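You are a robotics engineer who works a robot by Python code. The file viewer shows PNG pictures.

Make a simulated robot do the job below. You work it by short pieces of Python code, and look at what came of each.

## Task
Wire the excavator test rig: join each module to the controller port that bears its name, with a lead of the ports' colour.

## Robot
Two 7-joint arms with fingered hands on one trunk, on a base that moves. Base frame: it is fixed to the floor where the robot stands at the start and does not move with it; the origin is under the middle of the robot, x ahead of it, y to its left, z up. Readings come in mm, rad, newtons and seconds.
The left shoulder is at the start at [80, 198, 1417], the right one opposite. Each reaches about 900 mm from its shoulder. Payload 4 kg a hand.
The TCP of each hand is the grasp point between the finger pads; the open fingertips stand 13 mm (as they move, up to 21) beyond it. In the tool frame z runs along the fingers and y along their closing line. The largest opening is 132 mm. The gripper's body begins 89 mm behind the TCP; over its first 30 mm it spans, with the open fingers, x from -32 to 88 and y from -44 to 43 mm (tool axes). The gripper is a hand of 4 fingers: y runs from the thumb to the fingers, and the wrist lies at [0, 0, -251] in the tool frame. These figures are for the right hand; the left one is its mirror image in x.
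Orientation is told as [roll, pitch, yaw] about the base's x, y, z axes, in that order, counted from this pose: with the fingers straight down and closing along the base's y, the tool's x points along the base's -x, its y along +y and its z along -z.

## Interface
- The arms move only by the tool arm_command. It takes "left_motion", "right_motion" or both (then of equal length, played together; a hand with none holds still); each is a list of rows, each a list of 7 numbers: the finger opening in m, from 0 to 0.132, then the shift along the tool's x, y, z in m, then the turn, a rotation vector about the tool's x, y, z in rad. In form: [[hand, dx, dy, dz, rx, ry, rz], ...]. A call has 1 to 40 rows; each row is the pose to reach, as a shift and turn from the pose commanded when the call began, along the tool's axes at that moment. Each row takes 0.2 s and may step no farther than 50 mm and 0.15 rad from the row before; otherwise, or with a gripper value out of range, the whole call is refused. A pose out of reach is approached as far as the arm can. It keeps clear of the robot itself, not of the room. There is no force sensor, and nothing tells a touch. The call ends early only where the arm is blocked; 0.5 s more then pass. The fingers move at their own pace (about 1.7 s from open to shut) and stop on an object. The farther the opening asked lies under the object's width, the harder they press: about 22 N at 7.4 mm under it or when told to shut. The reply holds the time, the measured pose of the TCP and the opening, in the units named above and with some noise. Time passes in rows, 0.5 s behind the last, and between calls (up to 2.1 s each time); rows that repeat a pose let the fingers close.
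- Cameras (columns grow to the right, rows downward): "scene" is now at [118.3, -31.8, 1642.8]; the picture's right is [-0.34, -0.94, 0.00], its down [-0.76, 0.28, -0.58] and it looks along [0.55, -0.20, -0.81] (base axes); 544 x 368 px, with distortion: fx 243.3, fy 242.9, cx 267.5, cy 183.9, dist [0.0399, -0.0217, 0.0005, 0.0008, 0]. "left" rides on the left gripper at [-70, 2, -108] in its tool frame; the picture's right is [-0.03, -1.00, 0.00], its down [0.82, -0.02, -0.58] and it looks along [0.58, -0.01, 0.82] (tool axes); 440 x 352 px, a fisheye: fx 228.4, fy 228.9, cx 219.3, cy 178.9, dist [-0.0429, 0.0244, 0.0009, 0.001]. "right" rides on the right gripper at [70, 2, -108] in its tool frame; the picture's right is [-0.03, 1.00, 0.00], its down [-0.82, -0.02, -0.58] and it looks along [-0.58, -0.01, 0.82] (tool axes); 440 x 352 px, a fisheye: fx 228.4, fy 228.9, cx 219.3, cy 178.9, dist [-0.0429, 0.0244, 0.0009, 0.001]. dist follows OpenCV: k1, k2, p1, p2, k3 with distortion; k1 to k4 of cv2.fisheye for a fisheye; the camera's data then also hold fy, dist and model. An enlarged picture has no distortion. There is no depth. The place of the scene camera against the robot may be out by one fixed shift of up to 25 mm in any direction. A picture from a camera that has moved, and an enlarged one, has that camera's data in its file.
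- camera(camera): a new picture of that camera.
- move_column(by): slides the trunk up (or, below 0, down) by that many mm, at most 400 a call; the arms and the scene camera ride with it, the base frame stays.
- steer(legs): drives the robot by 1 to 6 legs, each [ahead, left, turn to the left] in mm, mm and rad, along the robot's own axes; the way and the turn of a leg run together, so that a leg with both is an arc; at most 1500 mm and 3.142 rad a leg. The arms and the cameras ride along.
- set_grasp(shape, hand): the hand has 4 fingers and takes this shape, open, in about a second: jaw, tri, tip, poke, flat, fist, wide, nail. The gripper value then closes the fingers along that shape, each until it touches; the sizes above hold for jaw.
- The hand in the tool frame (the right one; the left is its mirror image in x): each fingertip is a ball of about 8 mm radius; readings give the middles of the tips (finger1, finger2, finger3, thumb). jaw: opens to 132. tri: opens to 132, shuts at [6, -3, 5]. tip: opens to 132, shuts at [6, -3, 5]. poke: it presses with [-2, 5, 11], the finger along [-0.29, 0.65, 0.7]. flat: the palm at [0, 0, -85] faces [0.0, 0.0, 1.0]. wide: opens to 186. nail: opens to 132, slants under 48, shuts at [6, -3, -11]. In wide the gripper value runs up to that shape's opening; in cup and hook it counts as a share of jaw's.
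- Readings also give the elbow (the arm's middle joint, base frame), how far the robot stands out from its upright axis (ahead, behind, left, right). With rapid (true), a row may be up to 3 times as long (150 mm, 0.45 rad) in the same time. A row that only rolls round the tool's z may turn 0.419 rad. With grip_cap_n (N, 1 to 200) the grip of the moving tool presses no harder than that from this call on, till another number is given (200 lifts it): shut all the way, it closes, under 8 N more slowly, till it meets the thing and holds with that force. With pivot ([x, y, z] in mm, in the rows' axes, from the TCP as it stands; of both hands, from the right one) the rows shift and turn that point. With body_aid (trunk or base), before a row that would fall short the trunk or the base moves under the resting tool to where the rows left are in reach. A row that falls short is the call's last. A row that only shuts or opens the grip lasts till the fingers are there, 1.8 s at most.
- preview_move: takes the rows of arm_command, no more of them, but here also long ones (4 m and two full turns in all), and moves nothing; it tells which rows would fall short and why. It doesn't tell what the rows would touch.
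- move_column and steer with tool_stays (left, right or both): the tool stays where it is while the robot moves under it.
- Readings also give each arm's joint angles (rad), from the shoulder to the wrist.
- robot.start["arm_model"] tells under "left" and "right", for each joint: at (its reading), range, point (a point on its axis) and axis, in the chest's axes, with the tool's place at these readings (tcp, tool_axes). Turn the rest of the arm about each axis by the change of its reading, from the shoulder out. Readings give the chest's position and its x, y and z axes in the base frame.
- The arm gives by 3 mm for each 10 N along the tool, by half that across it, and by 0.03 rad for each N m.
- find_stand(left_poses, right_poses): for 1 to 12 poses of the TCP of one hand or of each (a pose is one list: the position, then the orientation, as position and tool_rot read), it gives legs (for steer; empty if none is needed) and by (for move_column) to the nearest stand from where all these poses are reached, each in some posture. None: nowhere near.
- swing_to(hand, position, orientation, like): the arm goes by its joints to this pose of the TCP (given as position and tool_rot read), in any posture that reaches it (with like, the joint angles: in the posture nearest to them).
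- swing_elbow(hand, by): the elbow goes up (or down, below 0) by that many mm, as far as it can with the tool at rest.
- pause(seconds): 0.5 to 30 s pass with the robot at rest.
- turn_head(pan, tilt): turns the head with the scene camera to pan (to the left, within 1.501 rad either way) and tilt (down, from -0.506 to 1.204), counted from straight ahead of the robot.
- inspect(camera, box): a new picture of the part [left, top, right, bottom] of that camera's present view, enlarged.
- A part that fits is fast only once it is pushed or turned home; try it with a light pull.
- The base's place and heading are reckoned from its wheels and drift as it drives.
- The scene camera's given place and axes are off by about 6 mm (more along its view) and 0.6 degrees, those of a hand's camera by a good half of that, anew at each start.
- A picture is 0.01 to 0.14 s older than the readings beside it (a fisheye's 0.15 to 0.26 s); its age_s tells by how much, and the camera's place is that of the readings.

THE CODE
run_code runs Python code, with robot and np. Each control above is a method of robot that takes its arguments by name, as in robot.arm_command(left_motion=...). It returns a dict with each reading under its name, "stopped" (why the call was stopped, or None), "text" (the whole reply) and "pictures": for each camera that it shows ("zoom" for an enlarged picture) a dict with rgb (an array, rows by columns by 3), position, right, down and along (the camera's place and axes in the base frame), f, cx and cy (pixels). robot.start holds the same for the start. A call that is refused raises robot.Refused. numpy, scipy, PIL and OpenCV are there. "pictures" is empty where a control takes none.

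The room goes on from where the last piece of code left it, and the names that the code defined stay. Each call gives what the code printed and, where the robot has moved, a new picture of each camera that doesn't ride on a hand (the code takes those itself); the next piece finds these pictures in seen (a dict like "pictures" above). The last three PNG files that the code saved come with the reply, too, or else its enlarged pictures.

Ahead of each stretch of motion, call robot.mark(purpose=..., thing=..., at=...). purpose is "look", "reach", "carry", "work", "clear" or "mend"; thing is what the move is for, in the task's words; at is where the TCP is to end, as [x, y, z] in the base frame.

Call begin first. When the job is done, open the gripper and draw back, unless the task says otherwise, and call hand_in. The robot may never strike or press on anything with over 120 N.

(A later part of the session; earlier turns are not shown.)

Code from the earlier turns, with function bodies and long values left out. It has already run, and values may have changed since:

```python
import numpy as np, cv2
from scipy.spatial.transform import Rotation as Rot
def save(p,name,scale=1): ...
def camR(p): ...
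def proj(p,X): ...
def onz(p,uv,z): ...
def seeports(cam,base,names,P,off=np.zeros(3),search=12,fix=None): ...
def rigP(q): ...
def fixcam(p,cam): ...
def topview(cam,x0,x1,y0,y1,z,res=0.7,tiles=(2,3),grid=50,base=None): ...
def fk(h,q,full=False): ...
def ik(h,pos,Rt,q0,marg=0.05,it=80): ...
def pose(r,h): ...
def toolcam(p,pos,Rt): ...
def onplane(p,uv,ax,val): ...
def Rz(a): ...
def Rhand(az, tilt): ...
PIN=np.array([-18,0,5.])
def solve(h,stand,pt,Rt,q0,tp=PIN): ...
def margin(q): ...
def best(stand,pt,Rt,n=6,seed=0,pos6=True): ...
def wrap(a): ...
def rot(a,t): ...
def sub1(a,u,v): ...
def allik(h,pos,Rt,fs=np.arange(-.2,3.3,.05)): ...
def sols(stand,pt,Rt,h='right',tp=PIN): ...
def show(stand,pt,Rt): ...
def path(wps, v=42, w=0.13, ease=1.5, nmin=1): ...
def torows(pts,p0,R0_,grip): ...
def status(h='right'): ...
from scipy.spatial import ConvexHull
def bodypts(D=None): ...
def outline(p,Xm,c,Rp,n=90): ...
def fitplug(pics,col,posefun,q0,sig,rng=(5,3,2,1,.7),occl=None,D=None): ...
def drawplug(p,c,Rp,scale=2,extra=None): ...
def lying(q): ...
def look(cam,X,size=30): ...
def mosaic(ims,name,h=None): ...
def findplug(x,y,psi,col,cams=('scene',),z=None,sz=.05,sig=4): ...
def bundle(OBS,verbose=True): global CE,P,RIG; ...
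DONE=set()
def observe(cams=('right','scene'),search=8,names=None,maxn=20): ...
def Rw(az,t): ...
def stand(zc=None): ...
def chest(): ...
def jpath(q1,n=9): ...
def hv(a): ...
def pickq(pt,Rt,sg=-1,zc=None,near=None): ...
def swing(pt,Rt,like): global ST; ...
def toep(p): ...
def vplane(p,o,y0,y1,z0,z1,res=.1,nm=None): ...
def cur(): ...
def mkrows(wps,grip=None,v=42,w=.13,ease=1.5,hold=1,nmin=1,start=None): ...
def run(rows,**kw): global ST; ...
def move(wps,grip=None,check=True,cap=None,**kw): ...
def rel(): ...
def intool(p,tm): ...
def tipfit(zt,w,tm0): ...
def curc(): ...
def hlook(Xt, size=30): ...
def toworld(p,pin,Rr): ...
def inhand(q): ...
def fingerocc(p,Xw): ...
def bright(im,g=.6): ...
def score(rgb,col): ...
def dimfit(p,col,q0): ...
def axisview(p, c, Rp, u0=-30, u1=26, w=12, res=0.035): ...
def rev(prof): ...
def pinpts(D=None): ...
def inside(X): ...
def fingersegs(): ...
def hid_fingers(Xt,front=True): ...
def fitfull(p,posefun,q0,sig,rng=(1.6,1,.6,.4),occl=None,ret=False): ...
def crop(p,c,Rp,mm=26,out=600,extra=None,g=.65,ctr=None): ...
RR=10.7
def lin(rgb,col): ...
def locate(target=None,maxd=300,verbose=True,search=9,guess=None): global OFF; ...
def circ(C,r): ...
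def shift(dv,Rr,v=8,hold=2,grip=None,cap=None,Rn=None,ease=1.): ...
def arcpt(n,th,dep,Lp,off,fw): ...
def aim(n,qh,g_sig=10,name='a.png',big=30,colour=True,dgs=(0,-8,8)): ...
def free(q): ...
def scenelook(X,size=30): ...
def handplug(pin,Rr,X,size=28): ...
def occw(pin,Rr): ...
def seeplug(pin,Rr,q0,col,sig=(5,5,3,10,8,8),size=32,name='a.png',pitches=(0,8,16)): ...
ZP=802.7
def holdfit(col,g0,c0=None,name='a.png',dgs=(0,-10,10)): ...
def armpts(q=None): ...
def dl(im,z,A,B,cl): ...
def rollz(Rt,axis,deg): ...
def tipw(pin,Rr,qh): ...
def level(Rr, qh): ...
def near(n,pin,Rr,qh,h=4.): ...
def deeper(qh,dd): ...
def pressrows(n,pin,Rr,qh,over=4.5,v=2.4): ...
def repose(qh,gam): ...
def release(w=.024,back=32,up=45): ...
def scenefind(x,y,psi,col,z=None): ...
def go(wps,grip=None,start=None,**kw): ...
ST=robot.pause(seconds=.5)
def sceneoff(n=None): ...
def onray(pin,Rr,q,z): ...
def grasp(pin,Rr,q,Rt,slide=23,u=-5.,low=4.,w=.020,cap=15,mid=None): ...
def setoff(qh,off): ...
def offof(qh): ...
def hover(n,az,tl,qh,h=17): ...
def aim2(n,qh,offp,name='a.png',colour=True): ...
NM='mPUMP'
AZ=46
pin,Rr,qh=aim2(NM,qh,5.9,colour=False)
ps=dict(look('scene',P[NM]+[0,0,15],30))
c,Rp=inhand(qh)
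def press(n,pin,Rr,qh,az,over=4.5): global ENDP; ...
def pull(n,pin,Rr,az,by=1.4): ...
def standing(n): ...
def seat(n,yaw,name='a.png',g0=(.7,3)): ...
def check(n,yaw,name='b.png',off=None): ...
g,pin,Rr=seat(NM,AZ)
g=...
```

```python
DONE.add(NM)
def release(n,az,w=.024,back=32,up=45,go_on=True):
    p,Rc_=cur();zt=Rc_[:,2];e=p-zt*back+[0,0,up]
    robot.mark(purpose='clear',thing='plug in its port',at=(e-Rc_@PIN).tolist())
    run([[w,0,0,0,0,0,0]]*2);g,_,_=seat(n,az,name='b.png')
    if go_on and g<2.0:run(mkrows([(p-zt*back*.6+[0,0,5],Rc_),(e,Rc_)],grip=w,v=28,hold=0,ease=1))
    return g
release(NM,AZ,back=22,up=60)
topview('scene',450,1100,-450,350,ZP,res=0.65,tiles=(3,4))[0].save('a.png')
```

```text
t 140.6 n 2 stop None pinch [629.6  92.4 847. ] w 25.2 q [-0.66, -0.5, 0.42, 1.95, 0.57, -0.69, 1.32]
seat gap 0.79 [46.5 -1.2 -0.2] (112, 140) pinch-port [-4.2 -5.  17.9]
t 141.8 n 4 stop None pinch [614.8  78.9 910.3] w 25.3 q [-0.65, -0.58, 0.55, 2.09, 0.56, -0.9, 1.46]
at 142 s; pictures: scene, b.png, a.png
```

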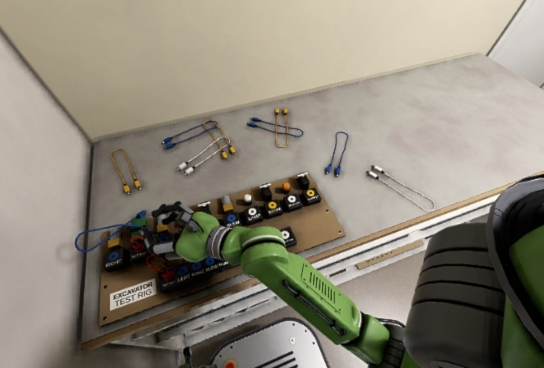

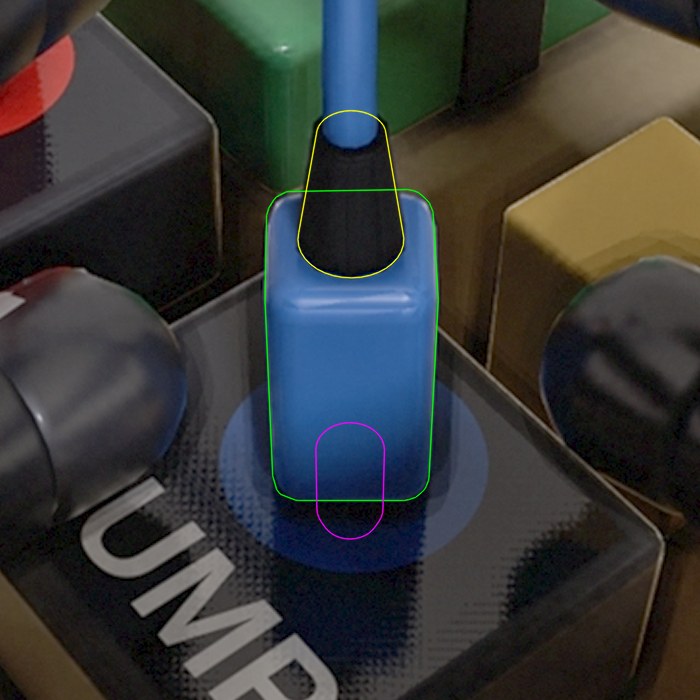

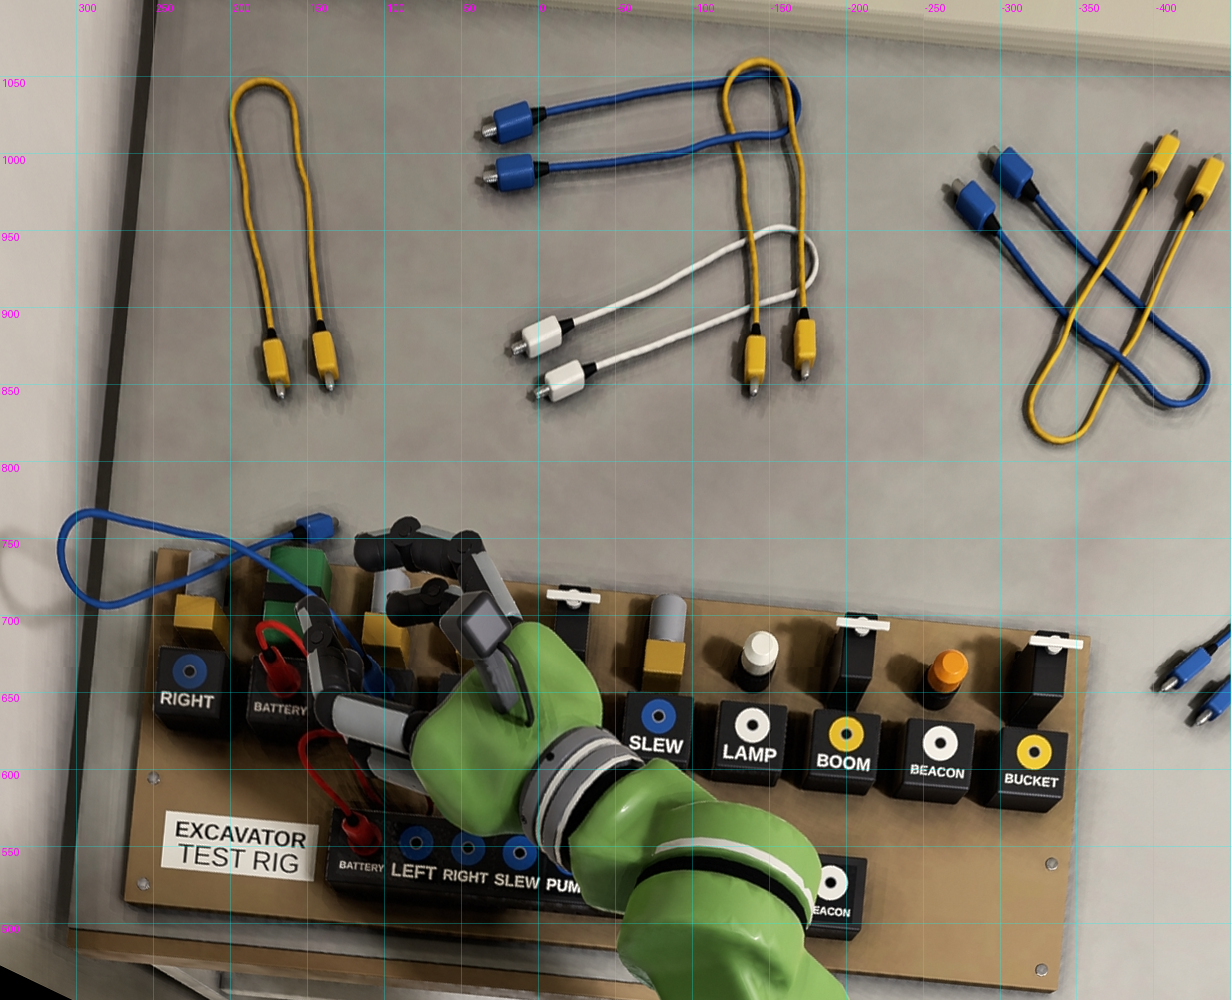

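```python
qp=scenefind(966,-282,42,'b');qn=scenefind(988,-306,44,'b')
c,Rp=free(qp);d=Rp[:,0];Rt=Rw(qp[3],58);pre=c-32*d+[0,0,30]
print(show(stand(),c-5*d+[0,0,5],Rt))
robot.mark(purpose='reach',thing='blue lead for LEFT, first plug',at=(c-5*d+[0,0,5]-Rt@PIN).tolist())
go([((640,20,965),Rw(44,72)),((820,-200,930),Rw(42,62)),(pre+[-15,0,25],Rt),(pre,Rt)],grip=.021,hold=2)
def selfpos():
    pin,Rr=curc();return pin,Rr
def findnear(qp,col,size=45,pitches=(0,),zprior=None,name='a.png',sig=(5,5,3,6,1,1)):
    pin,Rr=curc();q=seeplug(pin,Rr,qp,col,sig=sig,pitches=pitches,size=size,name=name)
    h1=pin[2]-q[2];h2=cur()[0][2]-(zprior or 803.3);print('height over plug: by size %.1f, by reading %.1f'%(h1,h2))
    return pin,Rr,onray(pin,Rr,q,pin[2]-(.35*h1+.65*h2))
pin,Rr,qp2=findnear(qp,'b');print(qp2)
save(robot.camera(camera='right')['pictures']['right'],'b.png',2)
```

```text
scene plug [ 965.7 -284.   802.7   41.5    0.4    0. ] (114, 157)
scene plug [ 987.4 -307.9  802.7   43.6    0.6    0.3] (106, 162)
 0.14 [0.3, 1.0, 0.2, 0.2, -2.4, 1.2, 2.9]         0.43 [0.3, 1.0, 0.0, 0.5, 1.4, -1.3, 0.5]        
t 146.1 n 18 stop None pinch [ 945.  -306.7  835.1] w 20.1 q [0.31, 0.77, 0.21, 0.64, 1.38, -1.45, 0.7]
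plug [ 966.  -282.6  803.2   49.2    0.4   -0.3] (24, 159)
height over plug: by size 35.8, by reading 31.8
[ 965.07 -283.49  805.76   49.16    0.35   -0.34]
at 146 s; pictures: scene, a.png, b.png
```

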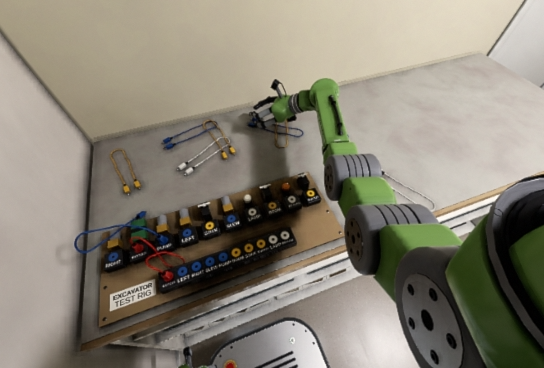

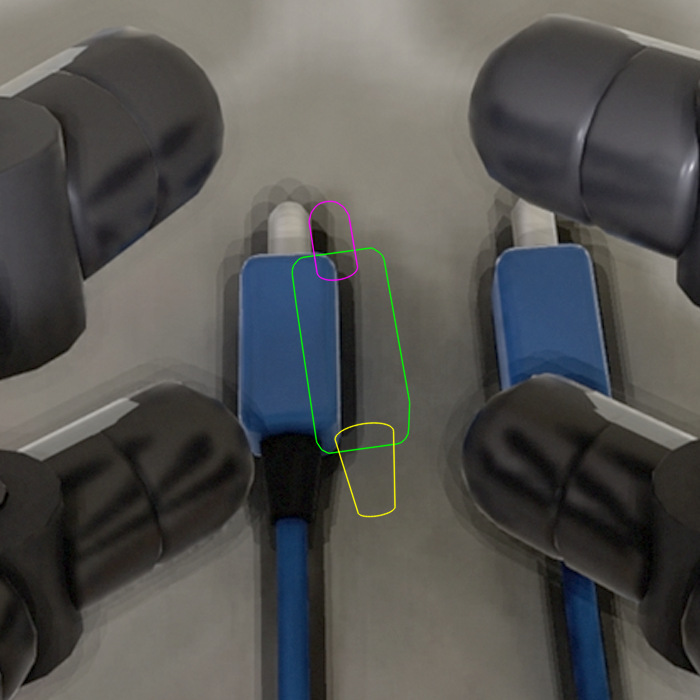

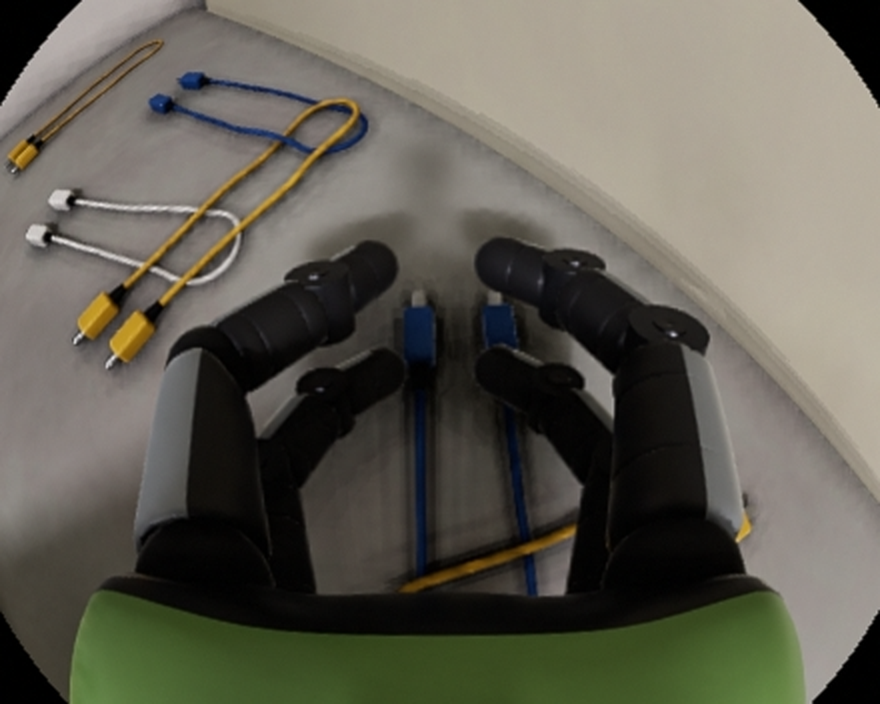

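```python
def coarse(p,col,c,Rp,mm=14):
    S_=score(p['rgb'],col);k=p['f']/((c-p['position'])@camR(p)[:,2]);uv=proj(p,bodypts()@Rp.T+c);c0=proj(p,c)[0];n=int(22*k)
    m=np.zeros((2*n+1,2*n+1),np.uint8);cv2.fillConvexPoly(m,np.round(uv[ConvexHull(uv).vertices]-c0+n).astype(np.int32),1)
    o=cv2.dilate(m,np.ones((int(5*k)|1,)*2,np.uint8))-m;ker=m/m.sum()-o/o.sum()
    cc=cv2.filter2D(S_.astype(np.float32),-1,ker.astype(np.float32));Y,X=np.mgrid[:cc.shape[0],:cc.shape[1]];cc[np.hypot(X-c0[0],Y-c0[1])>mm*k]=-9
    i,j=np.unravel_index(cc.argmax(),cc.shape);return onz(p,(j,i),c[2])[0]
def seeplug(pin,Rr,q0,col,sig=(5,5,3,10,8,8),size=32,name='a.png',pitches=(0,8,16),rolls=None):
    p2=handplug(pin,Rr,q0[:3],size);oc=occw(pin,Rr);best=None;q0=np.array(q0,float);q0[:3]=coarse(p2,col,*free(q0))
    p2=handplug(pin,Rr,q0[:3],32)
    for pt in pitches:
      for ro in (rolls or [q0[5]]):
        qa=np.array(q0,float);qa[4]=pt;qa[5]=ro
        q=fitplug([p2],col,free,qa,[sig[0],sig[1],sig[2],sig[3],1,2],rng=(3,2,1,.7),occl=lambda p,X:oc(X))[0]
        o=fitfull(p2,free,q,[2,2,min(2,sig[2]),5,min(4,sig[4]),sig[5]],rng=(2.,1.4,1,.6,.4),occl=oc)
        if best is None or o[1]>best[1]:best=o
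    print('plug',best[0].round(1),best[1:]);save(crop(p2,*free(best[0]),mm=32,out=600),name)
    global FITQ;FITQ=best[1]/best[2]
    return best[0]
pin,Rr,qp2=findnear(qp,'b');print(qp2)
```

```text
plug [ 959.2 -278.7  807.1   42.     0.4   -1.2] (140, 153)
height over plug: by size 31.9, by reading 31.8
[ 959.15 -278.77  807.12   42.02    0.41   -1.22]
at 146 s; pictures: a.png
```

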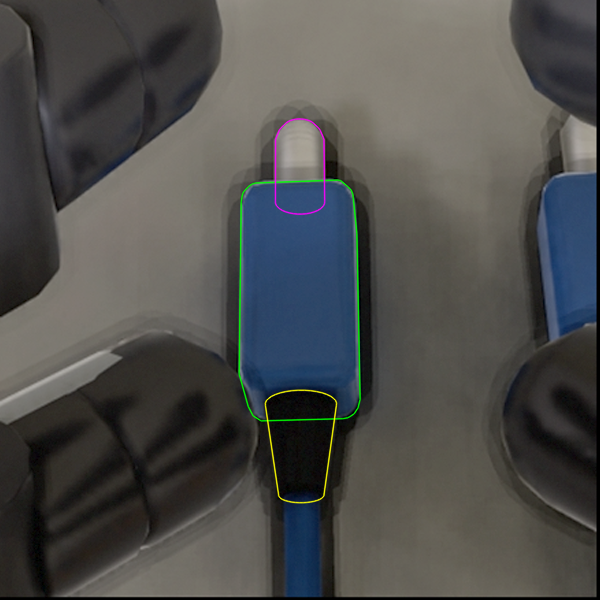

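```python
def grasp(pin,Rr,q,Rt,slide=23,u=-5.,low=4.3,w=.020,cap=15,lift=(0,0,30),thing=None):
    c,Rp=free(q);d=Rp[:,0];tg=c+u*d+[0,0,low];wps=[]
    if slide:wps+=[(tg-(slide+1)*d+[0,0,12],Rt),(tg-(slide-2)*d+[0,0,5],Rt),(tg-4*d+[0,0,3.7],Rt)]
    else:wps+=[(tg+[0,0,9],Rt)]
    wps+=[(tg,Rt)]
    rows=mkrows(wps,grip=w,v=8,w=.05,hold=0,start=(pin,Rr),ease=1);rows+=[[0.]+rows[-1][1:]]*2
    p0=cur()[0];run(rows,grip_cap_n=cap);print('short',(cur()[0]-p0-(tg-pin)).round(1),ST['right_fingertips'])
    if lift is not None:
        p,Rc_=cur();lift=np.array(lift,float)
        if thing:robot.mark(purpose='carry',thing=thing,at=(p+lift-Rc_@PIN).tolist())
        run(mkrows([(p+[0,0,12],Rc_),(p+lift,Rc_)],v=12,hold=1));print(ST['right_fingertips'])
    return tg
Rt=Rw(qp2[3],58)
grasp(pin,Rr,qp2,Rt,lift=(-10,-5,34),thing='blue lead to the LEFT module')
qh=holdfit('b',-32)
```

```text
t 149.4 n 10 stop None pinch [ 955.5 -283.1  809.3] w 0.9 q [0.27, 0.85, 0.12, 0.56, 1.36, -1.35, 0.6]
short [-0.5  2.7  1.7] [[17.4, 4.8, 3.8], [-18.4, 9.0, 5.2], [-18.0, -13.1, 6.2], [18.3, -5.5, 4.0]]
t 150.7 n 6 stop None pinch [ 944.6 -289.3  843. ] w 0.9 q [0.28, 0.72, 0.27, 0.68, 1.36, -1.48, 0.77]
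[[17.4, 4.8, 3.8], [-18.4, 9.0, 5.2], [-18.0, -13.1, 6.2], [18.3, -5.5, 4.0]]
inhand [-22.5  -1.5  14.5 -33.7   0.1  -1. ] (102, 125) pinch u,off [-5.4  1.7 -8.9]
at 151 s; pictures: scene, a.png
```

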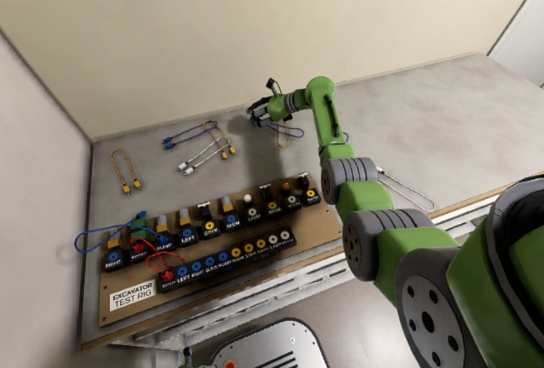

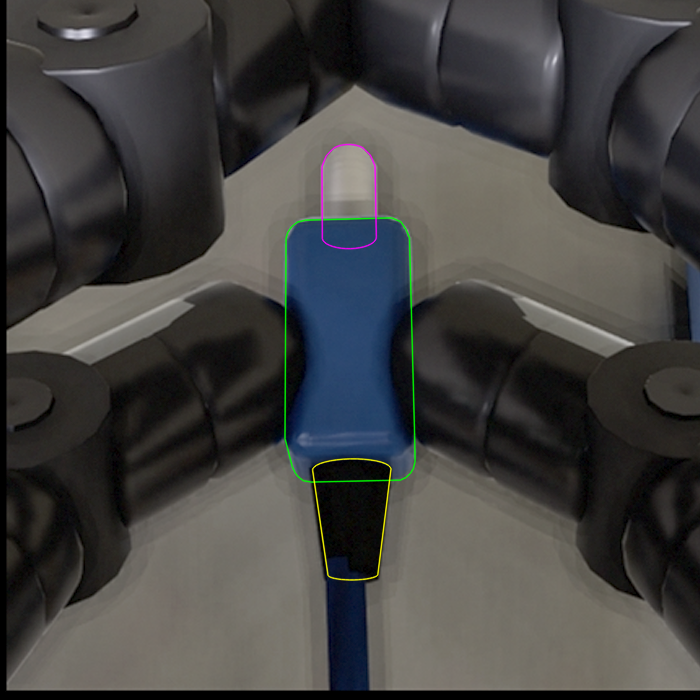

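```python
p,Rc_=cur();robot.mark(purpose='carry',thing='blue lead to the LEFT module',at=[780,-150,870])
go([((860,-262,848),Rw(44,57)),((790,-215,858),Rw(58,50)),((775,-130,875),Rw(85,35))],hold=1,v=30)
topview('scene',450,1100,-600,300,ZP,res=0.65,tiles=(3,4))[0].save('a.png')
save(robot.camera(camera='right')['pictures']['right'],'b.png',2)
```

```text
t 153.8 n 13 stop None pinch [ 774.6 -130.1  875.1] w 0.9 q [-0.0, 0.35, 0.77, 0.92, 1.7, -2.56, 1.31]
at 154 s; pictures: scene, a.png, b.png
```

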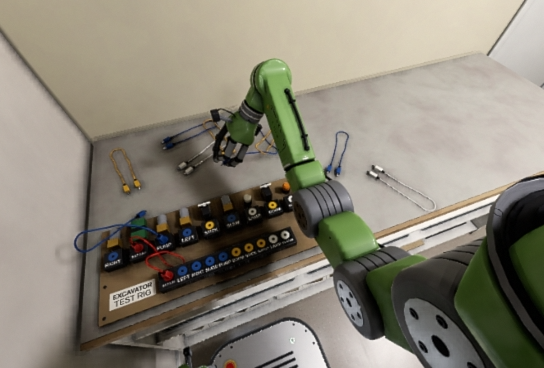

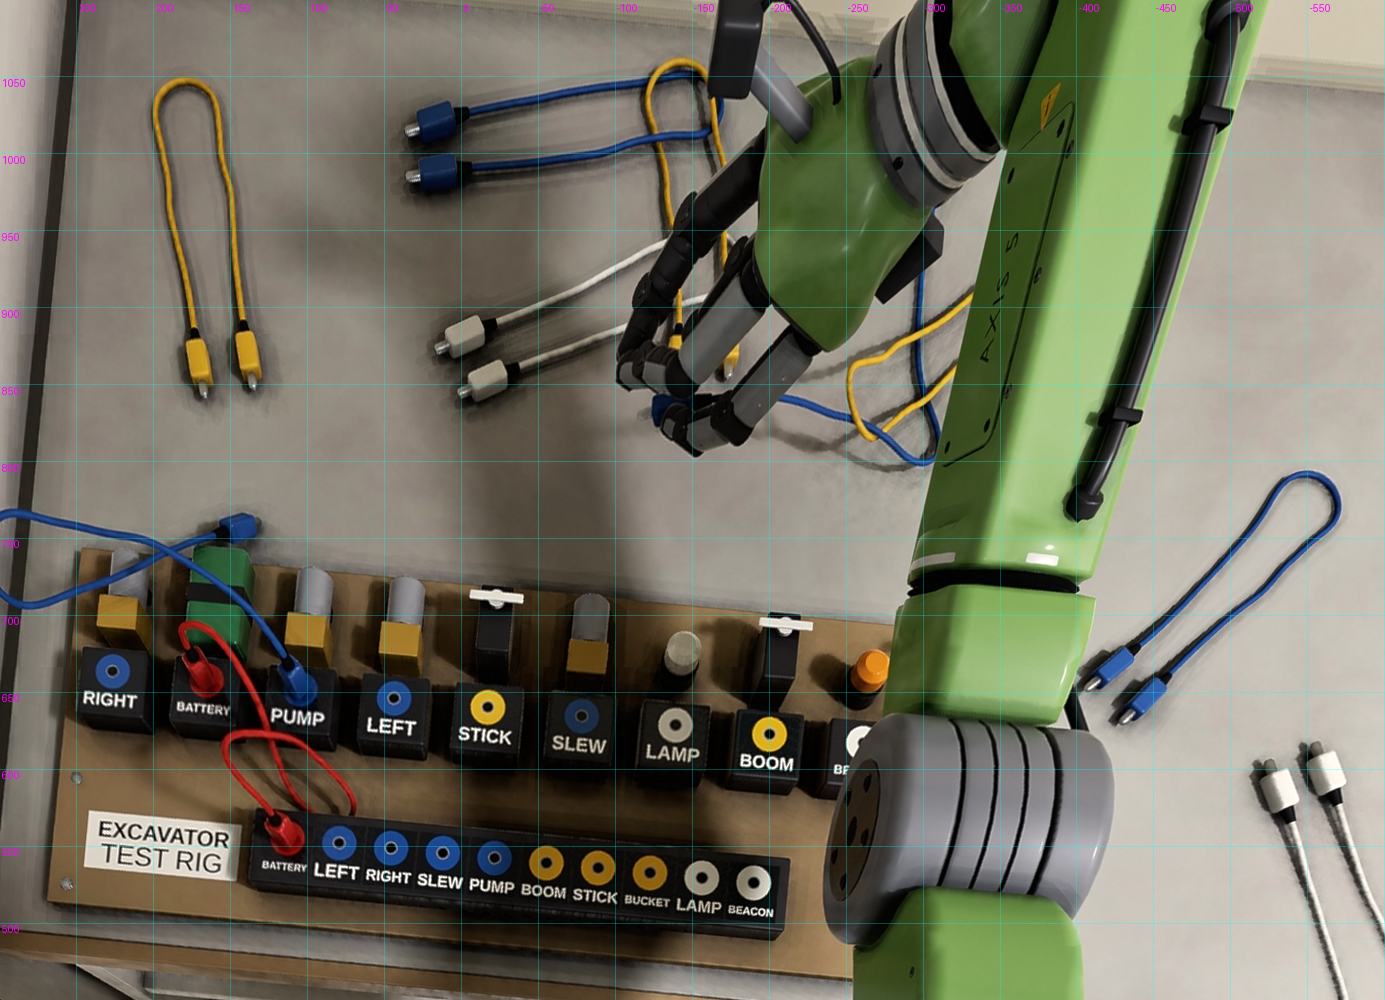

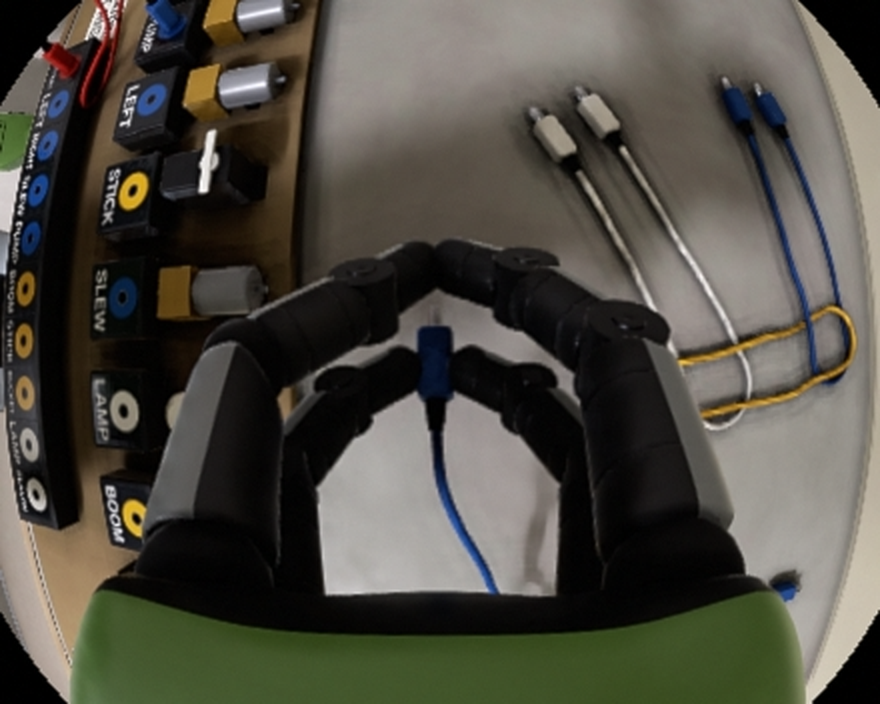

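```python
z=look('scene',np.array([835,-280,805.]),55);save(z,'a.png',2.4)
```

```text
at 154 s; pictures: a.png
```

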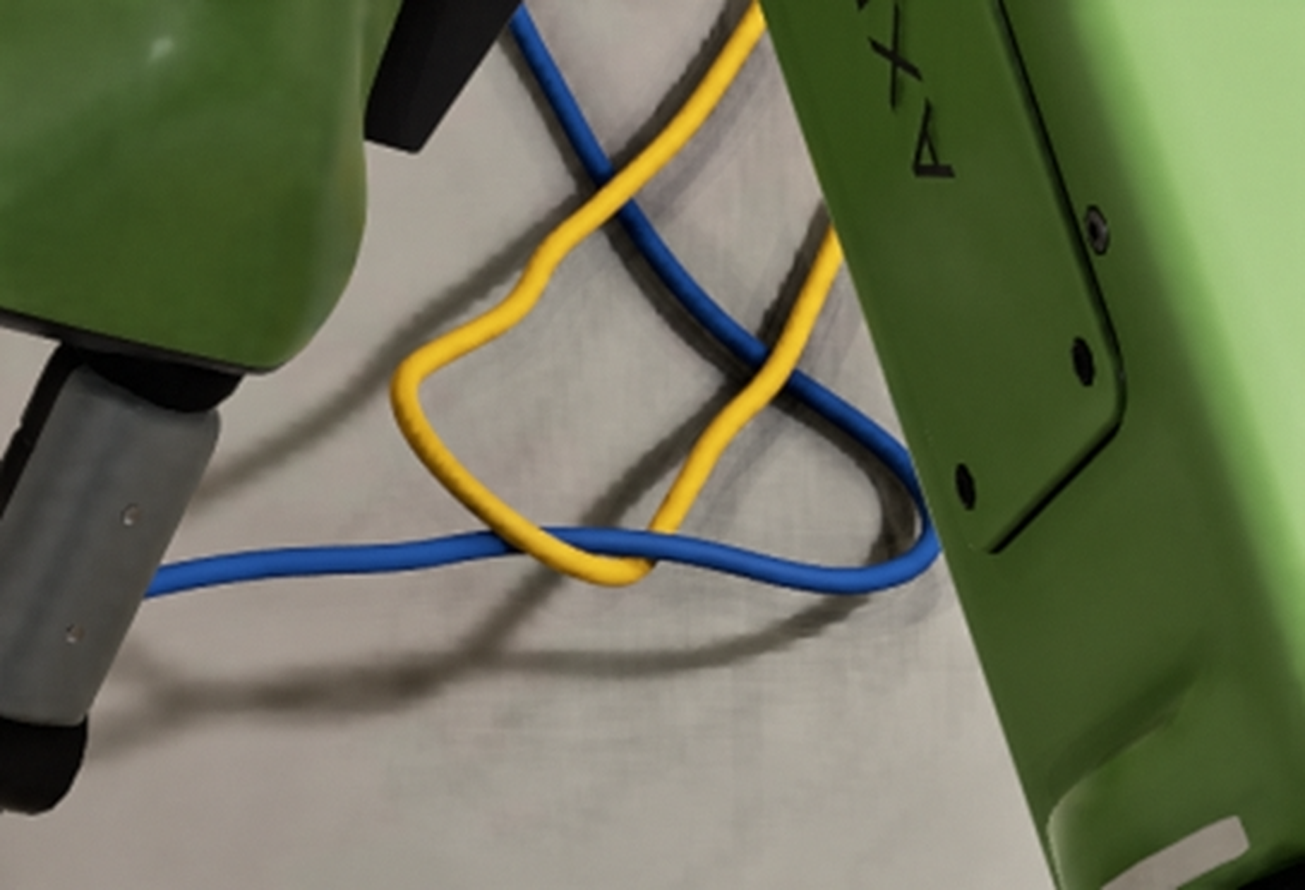

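```python
r=robot.camera(camera='scene')
from PIL import Image
Image.fromarray(r['pictures']['scene']['rgb']).resize((1088,736),Image.LANCZOS).save('s.png')
topview('scene',700,1100,-520,-50,ZP,0.5,(2,2))[0].save('t.png') if False else None
import inspect as _i
print(r['text'])
```

```text
taken
at 154 s; pictures: s.png
```

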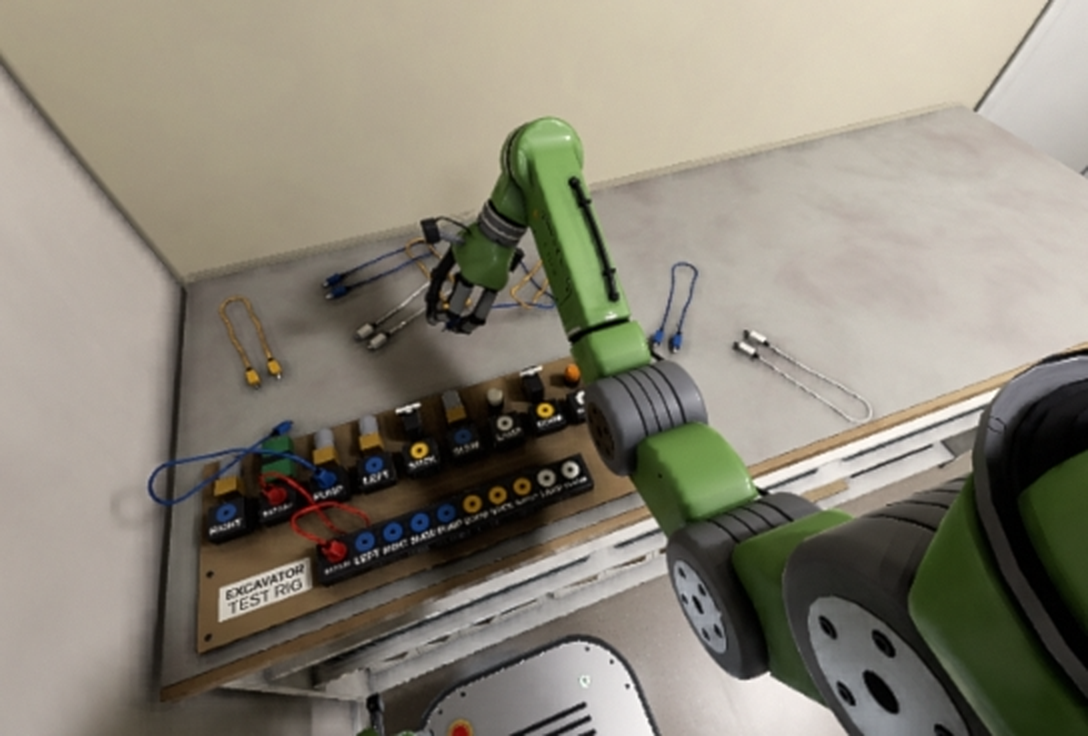

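```python
z=robot.inspect(camera='scene',box=[205,105,305,180])['pictures']['zoom']
Image.fromarray(np.asarray(z['rgb'])).resize((1200,900),Image.LANCZOS).save('z.png')
h=robot.camera(camera='right')['pictures']['right']
Image.fromarray(np.asarray(h['rgb'])).resize((1100,880),Image.LANCZOS).save('h.png')
print(cur())
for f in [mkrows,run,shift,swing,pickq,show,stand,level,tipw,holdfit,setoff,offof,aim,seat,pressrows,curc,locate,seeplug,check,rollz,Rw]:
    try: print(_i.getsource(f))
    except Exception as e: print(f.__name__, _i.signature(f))
print({k:v.round(1).tolist() for k,v in P.items()})
```

```text
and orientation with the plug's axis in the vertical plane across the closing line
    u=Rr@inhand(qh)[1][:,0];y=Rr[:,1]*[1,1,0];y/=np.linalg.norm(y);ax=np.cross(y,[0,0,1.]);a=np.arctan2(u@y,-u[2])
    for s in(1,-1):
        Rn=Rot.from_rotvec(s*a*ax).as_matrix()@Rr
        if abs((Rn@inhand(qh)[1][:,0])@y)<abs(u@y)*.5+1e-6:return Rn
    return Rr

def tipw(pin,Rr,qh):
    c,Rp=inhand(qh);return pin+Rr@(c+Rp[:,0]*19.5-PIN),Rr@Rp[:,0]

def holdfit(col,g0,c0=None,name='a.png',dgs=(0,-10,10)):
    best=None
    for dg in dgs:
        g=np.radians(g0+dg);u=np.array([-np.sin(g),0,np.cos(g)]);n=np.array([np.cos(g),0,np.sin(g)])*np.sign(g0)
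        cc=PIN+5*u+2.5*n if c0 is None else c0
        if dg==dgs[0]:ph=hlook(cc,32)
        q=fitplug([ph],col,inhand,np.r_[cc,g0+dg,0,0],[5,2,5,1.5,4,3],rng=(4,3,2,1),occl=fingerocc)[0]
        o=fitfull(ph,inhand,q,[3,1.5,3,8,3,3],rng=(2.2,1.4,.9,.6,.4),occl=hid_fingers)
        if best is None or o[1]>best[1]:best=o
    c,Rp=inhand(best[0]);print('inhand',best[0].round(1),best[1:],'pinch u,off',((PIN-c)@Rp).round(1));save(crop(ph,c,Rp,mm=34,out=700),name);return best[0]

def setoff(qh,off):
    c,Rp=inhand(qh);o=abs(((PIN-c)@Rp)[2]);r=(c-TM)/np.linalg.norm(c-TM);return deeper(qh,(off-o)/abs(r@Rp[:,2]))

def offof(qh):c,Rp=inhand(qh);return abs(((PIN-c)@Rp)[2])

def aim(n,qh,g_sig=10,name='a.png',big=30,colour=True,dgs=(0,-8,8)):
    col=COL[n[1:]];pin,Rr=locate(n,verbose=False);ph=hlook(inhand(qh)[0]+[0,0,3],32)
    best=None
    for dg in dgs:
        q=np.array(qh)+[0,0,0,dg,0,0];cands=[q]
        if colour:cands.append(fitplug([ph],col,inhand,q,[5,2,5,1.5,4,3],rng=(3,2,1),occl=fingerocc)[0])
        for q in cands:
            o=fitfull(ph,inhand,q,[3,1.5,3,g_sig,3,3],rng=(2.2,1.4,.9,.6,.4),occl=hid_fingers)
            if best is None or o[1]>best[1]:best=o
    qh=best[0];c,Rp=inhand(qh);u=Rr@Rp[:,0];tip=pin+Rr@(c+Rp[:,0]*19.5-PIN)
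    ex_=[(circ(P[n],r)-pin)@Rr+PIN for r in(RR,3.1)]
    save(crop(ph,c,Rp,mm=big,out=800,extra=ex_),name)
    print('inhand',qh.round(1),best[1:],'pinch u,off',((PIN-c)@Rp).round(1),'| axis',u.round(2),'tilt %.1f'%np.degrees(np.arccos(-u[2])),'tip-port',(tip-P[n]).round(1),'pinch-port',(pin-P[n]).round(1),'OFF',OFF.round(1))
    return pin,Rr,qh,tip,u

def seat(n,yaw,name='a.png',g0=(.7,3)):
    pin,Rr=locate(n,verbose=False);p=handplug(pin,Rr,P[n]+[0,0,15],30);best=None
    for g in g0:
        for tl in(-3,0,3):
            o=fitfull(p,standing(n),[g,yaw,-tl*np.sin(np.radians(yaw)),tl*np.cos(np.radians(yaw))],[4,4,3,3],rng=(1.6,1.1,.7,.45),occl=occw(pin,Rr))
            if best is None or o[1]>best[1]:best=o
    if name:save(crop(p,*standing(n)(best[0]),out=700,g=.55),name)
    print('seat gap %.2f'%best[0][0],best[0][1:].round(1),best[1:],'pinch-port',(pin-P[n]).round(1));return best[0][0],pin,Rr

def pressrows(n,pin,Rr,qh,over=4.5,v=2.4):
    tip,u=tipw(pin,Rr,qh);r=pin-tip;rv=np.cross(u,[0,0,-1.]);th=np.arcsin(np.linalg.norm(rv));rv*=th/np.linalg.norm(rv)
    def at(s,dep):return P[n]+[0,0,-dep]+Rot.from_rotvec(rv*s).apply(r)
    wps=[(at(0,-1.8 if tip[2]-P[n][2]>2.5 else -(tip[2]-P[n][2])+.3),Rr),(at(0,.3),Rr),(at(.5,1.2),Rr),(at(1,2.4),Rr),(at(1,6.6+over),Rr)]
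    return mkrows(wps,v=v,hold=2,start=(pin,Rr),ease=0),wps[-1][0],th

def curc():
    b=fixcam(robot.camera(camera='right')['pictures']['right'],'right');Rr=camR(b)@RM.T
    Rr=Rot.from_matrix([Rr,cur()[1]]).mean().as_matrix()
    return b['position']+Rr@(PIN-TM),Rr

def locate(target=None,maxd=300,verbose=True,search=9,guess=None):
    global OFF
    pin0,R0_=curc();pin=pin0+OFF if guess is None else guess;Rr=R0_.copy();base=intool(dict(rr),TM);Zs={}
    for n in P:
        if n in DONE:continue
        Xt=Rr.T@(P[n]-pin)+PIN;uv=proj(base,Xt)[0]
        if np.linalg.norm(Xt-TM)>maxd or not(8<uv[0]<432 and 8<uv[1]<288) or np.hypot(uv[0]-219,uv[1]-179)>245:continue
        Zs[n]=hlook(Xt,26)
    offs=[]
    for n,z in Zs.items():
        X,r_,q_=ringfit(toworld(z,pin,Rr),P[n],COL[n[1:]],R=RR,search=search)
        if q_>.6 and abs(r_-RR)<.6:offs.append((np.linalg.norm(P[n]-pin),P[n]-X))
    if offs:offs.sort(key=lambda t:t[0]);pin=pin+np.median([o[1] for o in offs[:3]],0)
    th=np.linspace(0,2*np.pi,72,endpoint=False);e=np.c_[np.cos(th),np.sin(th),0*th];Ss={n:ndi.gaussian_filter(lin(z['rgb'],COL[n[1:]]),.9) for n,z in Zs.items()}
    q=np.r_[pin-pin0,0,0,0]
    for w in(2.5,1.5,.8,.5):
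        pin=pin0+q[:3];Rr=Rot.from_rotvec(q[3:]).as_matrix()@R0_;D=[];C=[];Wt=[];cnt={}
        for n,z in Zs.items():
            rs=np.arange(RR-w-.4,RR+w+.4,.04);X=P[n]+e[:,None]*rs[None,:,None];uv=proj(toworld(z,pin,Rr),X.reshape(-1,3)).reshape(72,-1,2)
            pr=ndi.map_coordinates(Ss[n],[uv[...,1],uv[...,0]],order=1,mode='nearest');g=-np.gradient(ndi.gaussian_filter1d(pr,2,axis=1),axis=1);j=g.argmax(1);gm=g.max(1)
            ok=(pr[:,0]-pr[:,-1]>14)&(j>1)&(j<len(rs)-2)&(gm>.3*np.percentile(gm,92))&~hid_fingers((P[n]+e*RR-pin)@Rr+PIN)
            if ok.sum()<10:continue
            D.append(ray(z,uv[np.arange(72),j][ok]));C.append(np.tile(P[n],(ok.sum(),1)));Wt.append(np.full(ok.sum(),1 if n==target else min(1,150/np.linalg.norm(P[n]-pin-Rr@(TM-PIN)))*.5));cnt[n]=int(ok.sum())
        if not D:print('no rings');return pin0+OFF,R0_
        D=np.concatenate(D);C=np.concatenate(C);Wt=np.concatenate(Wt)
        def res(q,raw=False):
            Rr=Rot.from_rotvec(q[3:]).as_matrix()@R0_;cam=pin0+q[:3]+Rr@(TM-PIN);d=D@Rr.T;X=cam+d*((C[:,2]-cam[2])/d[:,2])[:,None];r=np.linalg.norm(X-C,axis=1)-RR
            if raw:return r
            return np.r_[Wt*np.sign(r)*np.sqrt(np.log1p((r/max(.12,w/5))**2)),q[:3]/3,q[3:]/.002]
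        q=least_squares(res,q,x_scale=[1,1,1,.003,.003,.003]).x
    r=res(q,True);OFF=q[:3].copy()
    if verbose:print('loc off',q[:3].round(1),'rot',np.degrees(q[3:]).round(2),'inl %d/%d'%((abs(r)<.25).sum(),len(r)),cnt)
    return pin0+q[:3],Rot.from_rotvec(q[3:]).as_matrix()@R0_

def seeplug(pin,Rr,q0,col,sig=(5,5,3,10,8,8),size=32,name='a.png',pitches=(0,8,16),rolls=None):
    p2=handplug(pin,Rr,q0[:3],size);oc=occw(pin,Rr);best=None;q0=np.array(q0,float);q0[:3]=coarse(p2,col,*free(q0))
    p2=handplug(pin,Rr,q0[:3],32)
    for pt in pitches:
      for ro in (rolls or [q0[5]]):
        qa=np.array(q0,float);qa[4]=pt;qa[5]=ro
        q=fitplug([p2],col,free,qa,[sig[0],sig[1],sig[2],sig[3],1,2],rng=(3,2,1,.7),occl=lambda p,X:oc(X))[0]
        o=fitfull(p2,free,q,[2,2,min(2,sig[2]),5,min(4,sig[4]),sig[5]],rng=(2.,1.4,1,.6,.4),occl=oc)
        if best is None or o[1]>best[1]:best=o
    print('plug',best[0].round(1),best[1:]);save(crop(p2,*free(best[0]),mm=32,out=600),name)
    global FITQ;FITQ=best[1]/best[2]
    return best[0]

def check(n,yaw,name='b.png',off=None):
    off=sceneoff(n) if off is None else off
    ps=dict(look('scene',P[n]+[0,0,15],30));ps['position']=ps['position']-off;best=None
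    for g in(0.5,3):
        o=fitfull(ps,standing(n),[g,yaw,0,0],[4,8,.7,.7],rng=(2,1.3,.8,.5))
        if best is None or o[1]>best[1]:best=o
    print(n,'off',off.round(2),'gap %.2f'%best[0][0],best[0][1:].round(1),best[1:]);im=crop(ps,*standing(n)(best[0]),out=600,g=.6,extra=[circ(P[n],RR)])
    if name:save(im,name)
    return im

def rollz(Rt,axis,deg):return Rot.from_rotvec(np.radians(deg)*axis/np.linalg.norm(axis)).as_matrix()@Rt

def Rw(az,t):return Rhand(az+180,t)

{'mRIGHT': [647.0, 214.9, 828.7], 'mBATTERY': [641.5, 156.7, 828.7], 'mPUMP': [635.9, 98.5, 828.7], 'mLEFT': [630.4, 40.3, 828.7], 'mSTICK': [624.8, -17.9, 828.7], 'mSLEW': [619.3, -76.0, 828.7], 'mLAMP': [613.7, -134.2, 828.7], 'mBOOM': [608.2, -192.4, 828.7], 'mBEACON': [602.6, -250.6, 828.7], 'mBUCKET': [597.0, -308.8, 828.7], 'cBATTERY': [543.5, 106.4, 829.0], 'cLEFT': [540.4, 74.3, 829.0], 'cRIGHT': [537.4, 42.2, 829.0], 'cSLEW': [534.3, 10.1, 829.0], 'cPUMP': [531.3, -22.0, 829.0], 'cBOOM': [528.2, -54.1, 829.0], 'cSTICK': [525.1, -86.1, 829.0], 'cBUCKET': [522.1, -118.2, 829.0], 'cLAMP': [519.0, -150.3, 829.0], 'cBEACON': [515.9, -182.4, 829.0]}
at 154 s; pictures: z.png, h.png
```

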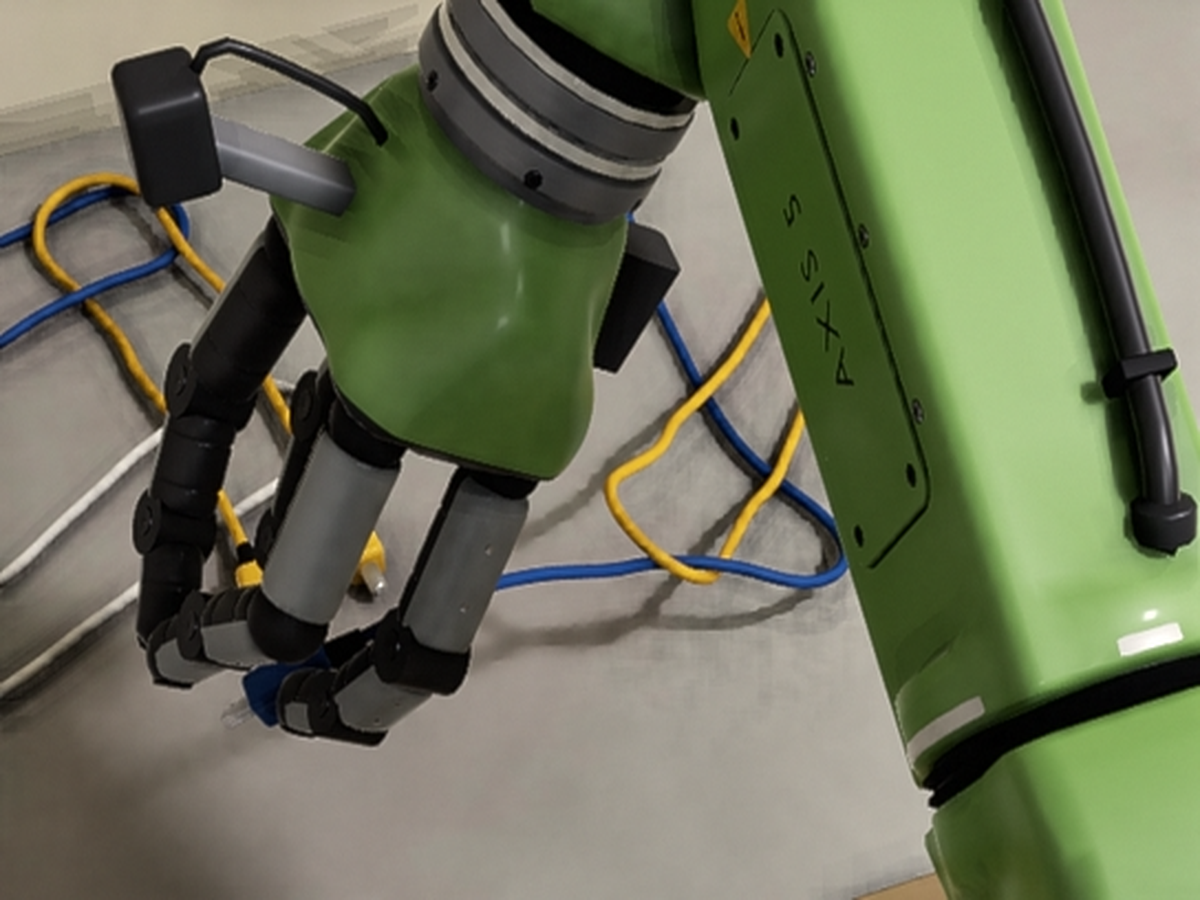

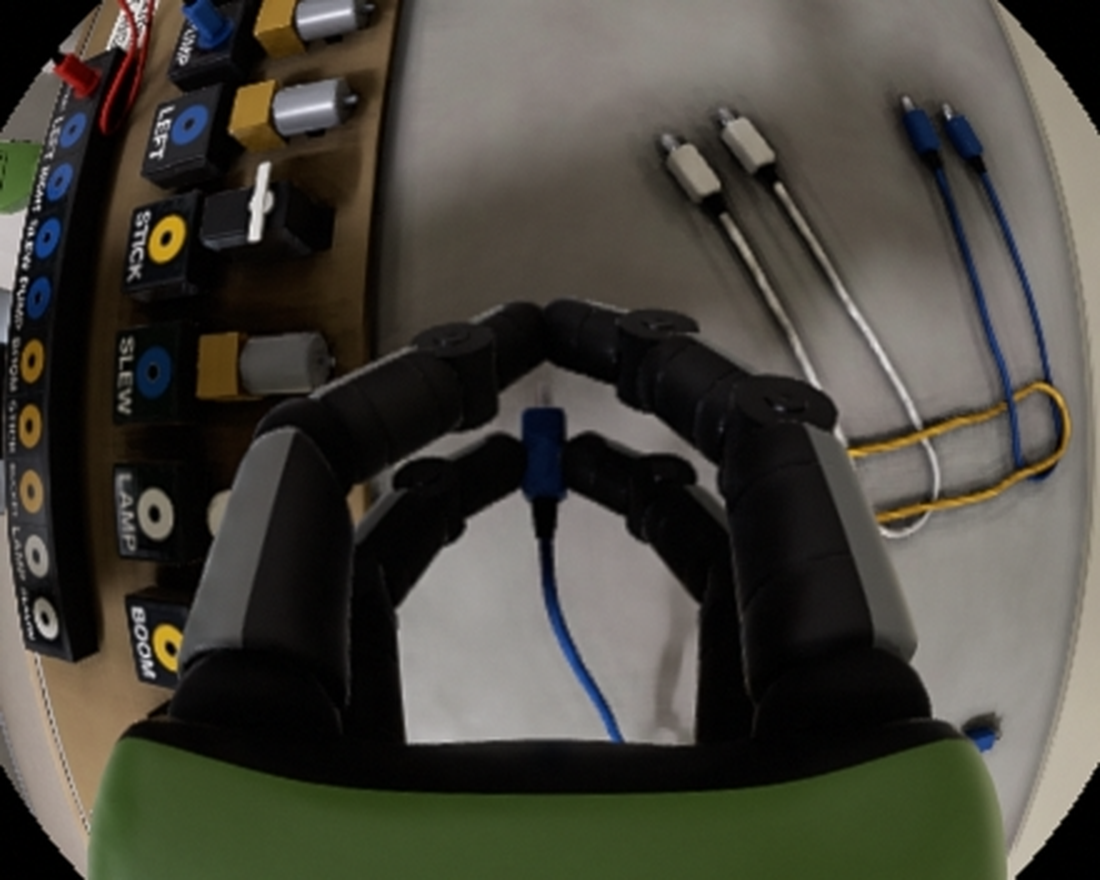

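```python
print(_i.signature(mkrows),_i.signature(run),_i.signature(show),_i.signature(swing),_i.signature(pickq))
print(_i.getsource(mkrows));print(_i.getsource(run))
print(cur()[0], ST.get('right_joints'), [k for k in ST.keys()])
for tg,R_ in [((780,-150,1040),Rw(85,-10)),((770,-140,1150),Rw(85,-10)),((770,-140,1200),Rw(85,0))]:
    rows=mkrows([(np.array(tg,float),R_)],0,v=25)
    print(len(rows),robot.preview_move(right_motion=rows)['text'][:300])
```

```text
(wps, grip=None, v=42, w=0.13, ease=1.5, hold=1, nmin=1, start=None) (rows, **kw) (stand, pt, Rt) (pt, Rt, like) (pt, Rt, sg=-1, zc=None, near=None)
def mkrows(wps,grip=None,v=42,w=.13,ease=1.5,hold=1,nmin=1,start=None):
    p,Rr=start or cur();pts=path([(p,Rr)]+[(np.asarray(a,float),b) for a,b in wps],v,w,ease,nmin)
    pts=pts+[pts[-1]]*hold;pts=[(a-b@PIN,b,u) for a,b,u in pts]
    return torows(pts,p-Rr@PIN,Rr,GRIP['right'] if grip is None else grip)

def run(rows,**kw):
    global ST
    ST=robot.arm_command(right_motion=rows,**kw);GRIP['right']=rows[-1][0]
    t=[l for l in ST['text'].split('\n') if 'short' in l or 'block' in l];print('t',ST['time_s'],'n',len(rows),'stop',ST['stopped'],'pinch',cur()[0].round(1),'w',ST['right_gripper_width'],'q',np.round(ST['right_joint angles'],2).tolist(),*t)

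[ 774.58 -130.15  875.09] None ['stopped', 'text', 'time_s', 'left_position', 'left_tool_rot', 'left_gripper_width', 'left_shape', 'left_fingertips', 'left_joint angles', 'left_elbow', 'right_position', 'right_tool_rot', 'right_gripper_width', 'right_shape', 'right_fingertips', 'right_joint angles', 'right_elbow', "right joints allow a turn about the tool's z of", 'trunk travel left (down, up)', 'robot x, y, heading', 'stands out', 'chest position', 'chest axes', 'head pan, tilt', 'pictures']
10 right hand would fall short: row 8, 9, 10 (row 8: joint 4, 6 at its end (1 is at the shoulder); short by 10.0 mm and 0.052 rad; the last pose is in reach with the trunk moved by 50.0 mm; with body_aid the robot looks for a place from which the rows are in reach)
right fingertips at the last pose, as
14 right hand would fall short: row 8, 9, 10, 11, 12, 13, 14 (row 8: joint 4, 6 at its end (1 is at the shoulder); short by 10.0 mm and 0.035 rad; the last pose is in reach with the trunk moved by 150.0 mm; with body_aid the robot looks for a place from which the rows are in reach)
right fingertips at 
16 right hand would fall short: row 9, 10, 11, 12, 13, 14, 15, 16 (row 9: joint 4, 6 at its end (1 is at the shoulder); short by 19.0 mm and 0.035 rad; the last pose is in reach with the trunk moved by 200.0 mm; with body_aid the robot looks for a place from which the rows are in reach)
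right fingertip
at 154 s; pictures: scene
```

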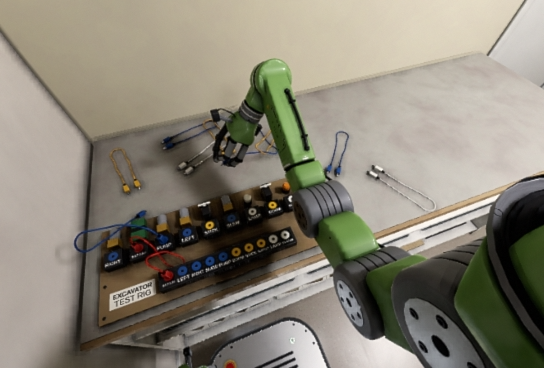

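```python
print(ST['trunk travel left (down, up)'],ST['chest position'],ST['right_joint angles'])
for tg,R_ in [((770,-150,975),Rw(85,-5)),((750,-150,990),Rw(85,-5)),((750,-150,1000),Rw(85,0)),((750,-150,980),Rw(85,-15))]:
    rows=mkrows([(np.array(tg,float),R_)],0,v=25)
    print(tg,len(rows),robot.preview_move(right_motion=rows)['text'][:200])
```

```text
[-597.0, 243.0] [191.3, -8.7, 1186.6] [-0.002, 0.354, 0.77, 0.923, 1.698, -2.56, 1.314]
(770, -150, 975) 8 every row is in reach
right fingertips at the last pose, as now bent (base frame): [[780.0, -114.0, 972.0], [781.0, -151.0, 975.0], [760.0, -149.0, 974.0], [769.0, -113.0, 972.0]]
(750, -150, 990) 8 every row is in reach
right fingertips at the last pose, as now bent (base frame): [[760.0, -114.0, 987.0], [761.0, -151.0, 990.0], [740.0, -149.0, 989.0], [749.0, -113.0, 987.0]]
(750, -150, 1000) 8 every row is in reach
right fingertips at the last pose, as now bent (base frame): [[760.0, -114.0, 1001.0], [761.0, -151.0, 1000.0], [740.0, -149.0, 999.0], [749.0, -113.0, 1001.0]]
(750, -150, 980) 10 every row is in reach
right fingertips at the last pose, as now bent (base frame): [[760.0, -115.0, 971.0], [761.0, -151.0, 980.0], [740.0, -149.0, 979.0], [749.0, -114.0, 971.0]]
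at 154 s; pictures: scene
```

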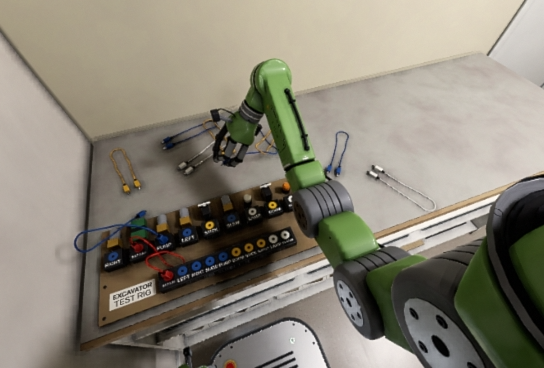

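```python
tg=np.array([750,-160,990.]);Rt=Rw(85,-5)
robot.mark(purpose='mend',thing='blue lead: lift it out of the yellow loop',at=(tg-Rt@PIN).tolist())
go([(tg,Rt)],0,v=24,hold=1)
def views(box=None,hs=2.2):
    if box:
        z=robot.inspect(camera='scene',box=box)['pictures']['zoom'];im=Image.fromarray(np.asarray(z['rgb']));k=1100/im.size[0]
        im.resize((1100,int(im.size[1]*k)),Image.LANCZOS).save('z.png')
    if hs:
        h=robot.camera(camera='right')['pictures']['right'];Image.fromarray(np.asarray(h['rgb'])).resize((int(440*hs),int(352*hs)),Image.LANCZOS).save('h.png')
views([170,70,350,200])
```

```text
t 156.6 n 8 stop None pinch [ 752.6 -160.3  988.9] w 0.9 q [-0.28, 0.5, 1.44, 0.1, 1.22, -2.88, 1.53]
at 157 s; pictures: scene, z.png, h.png
```

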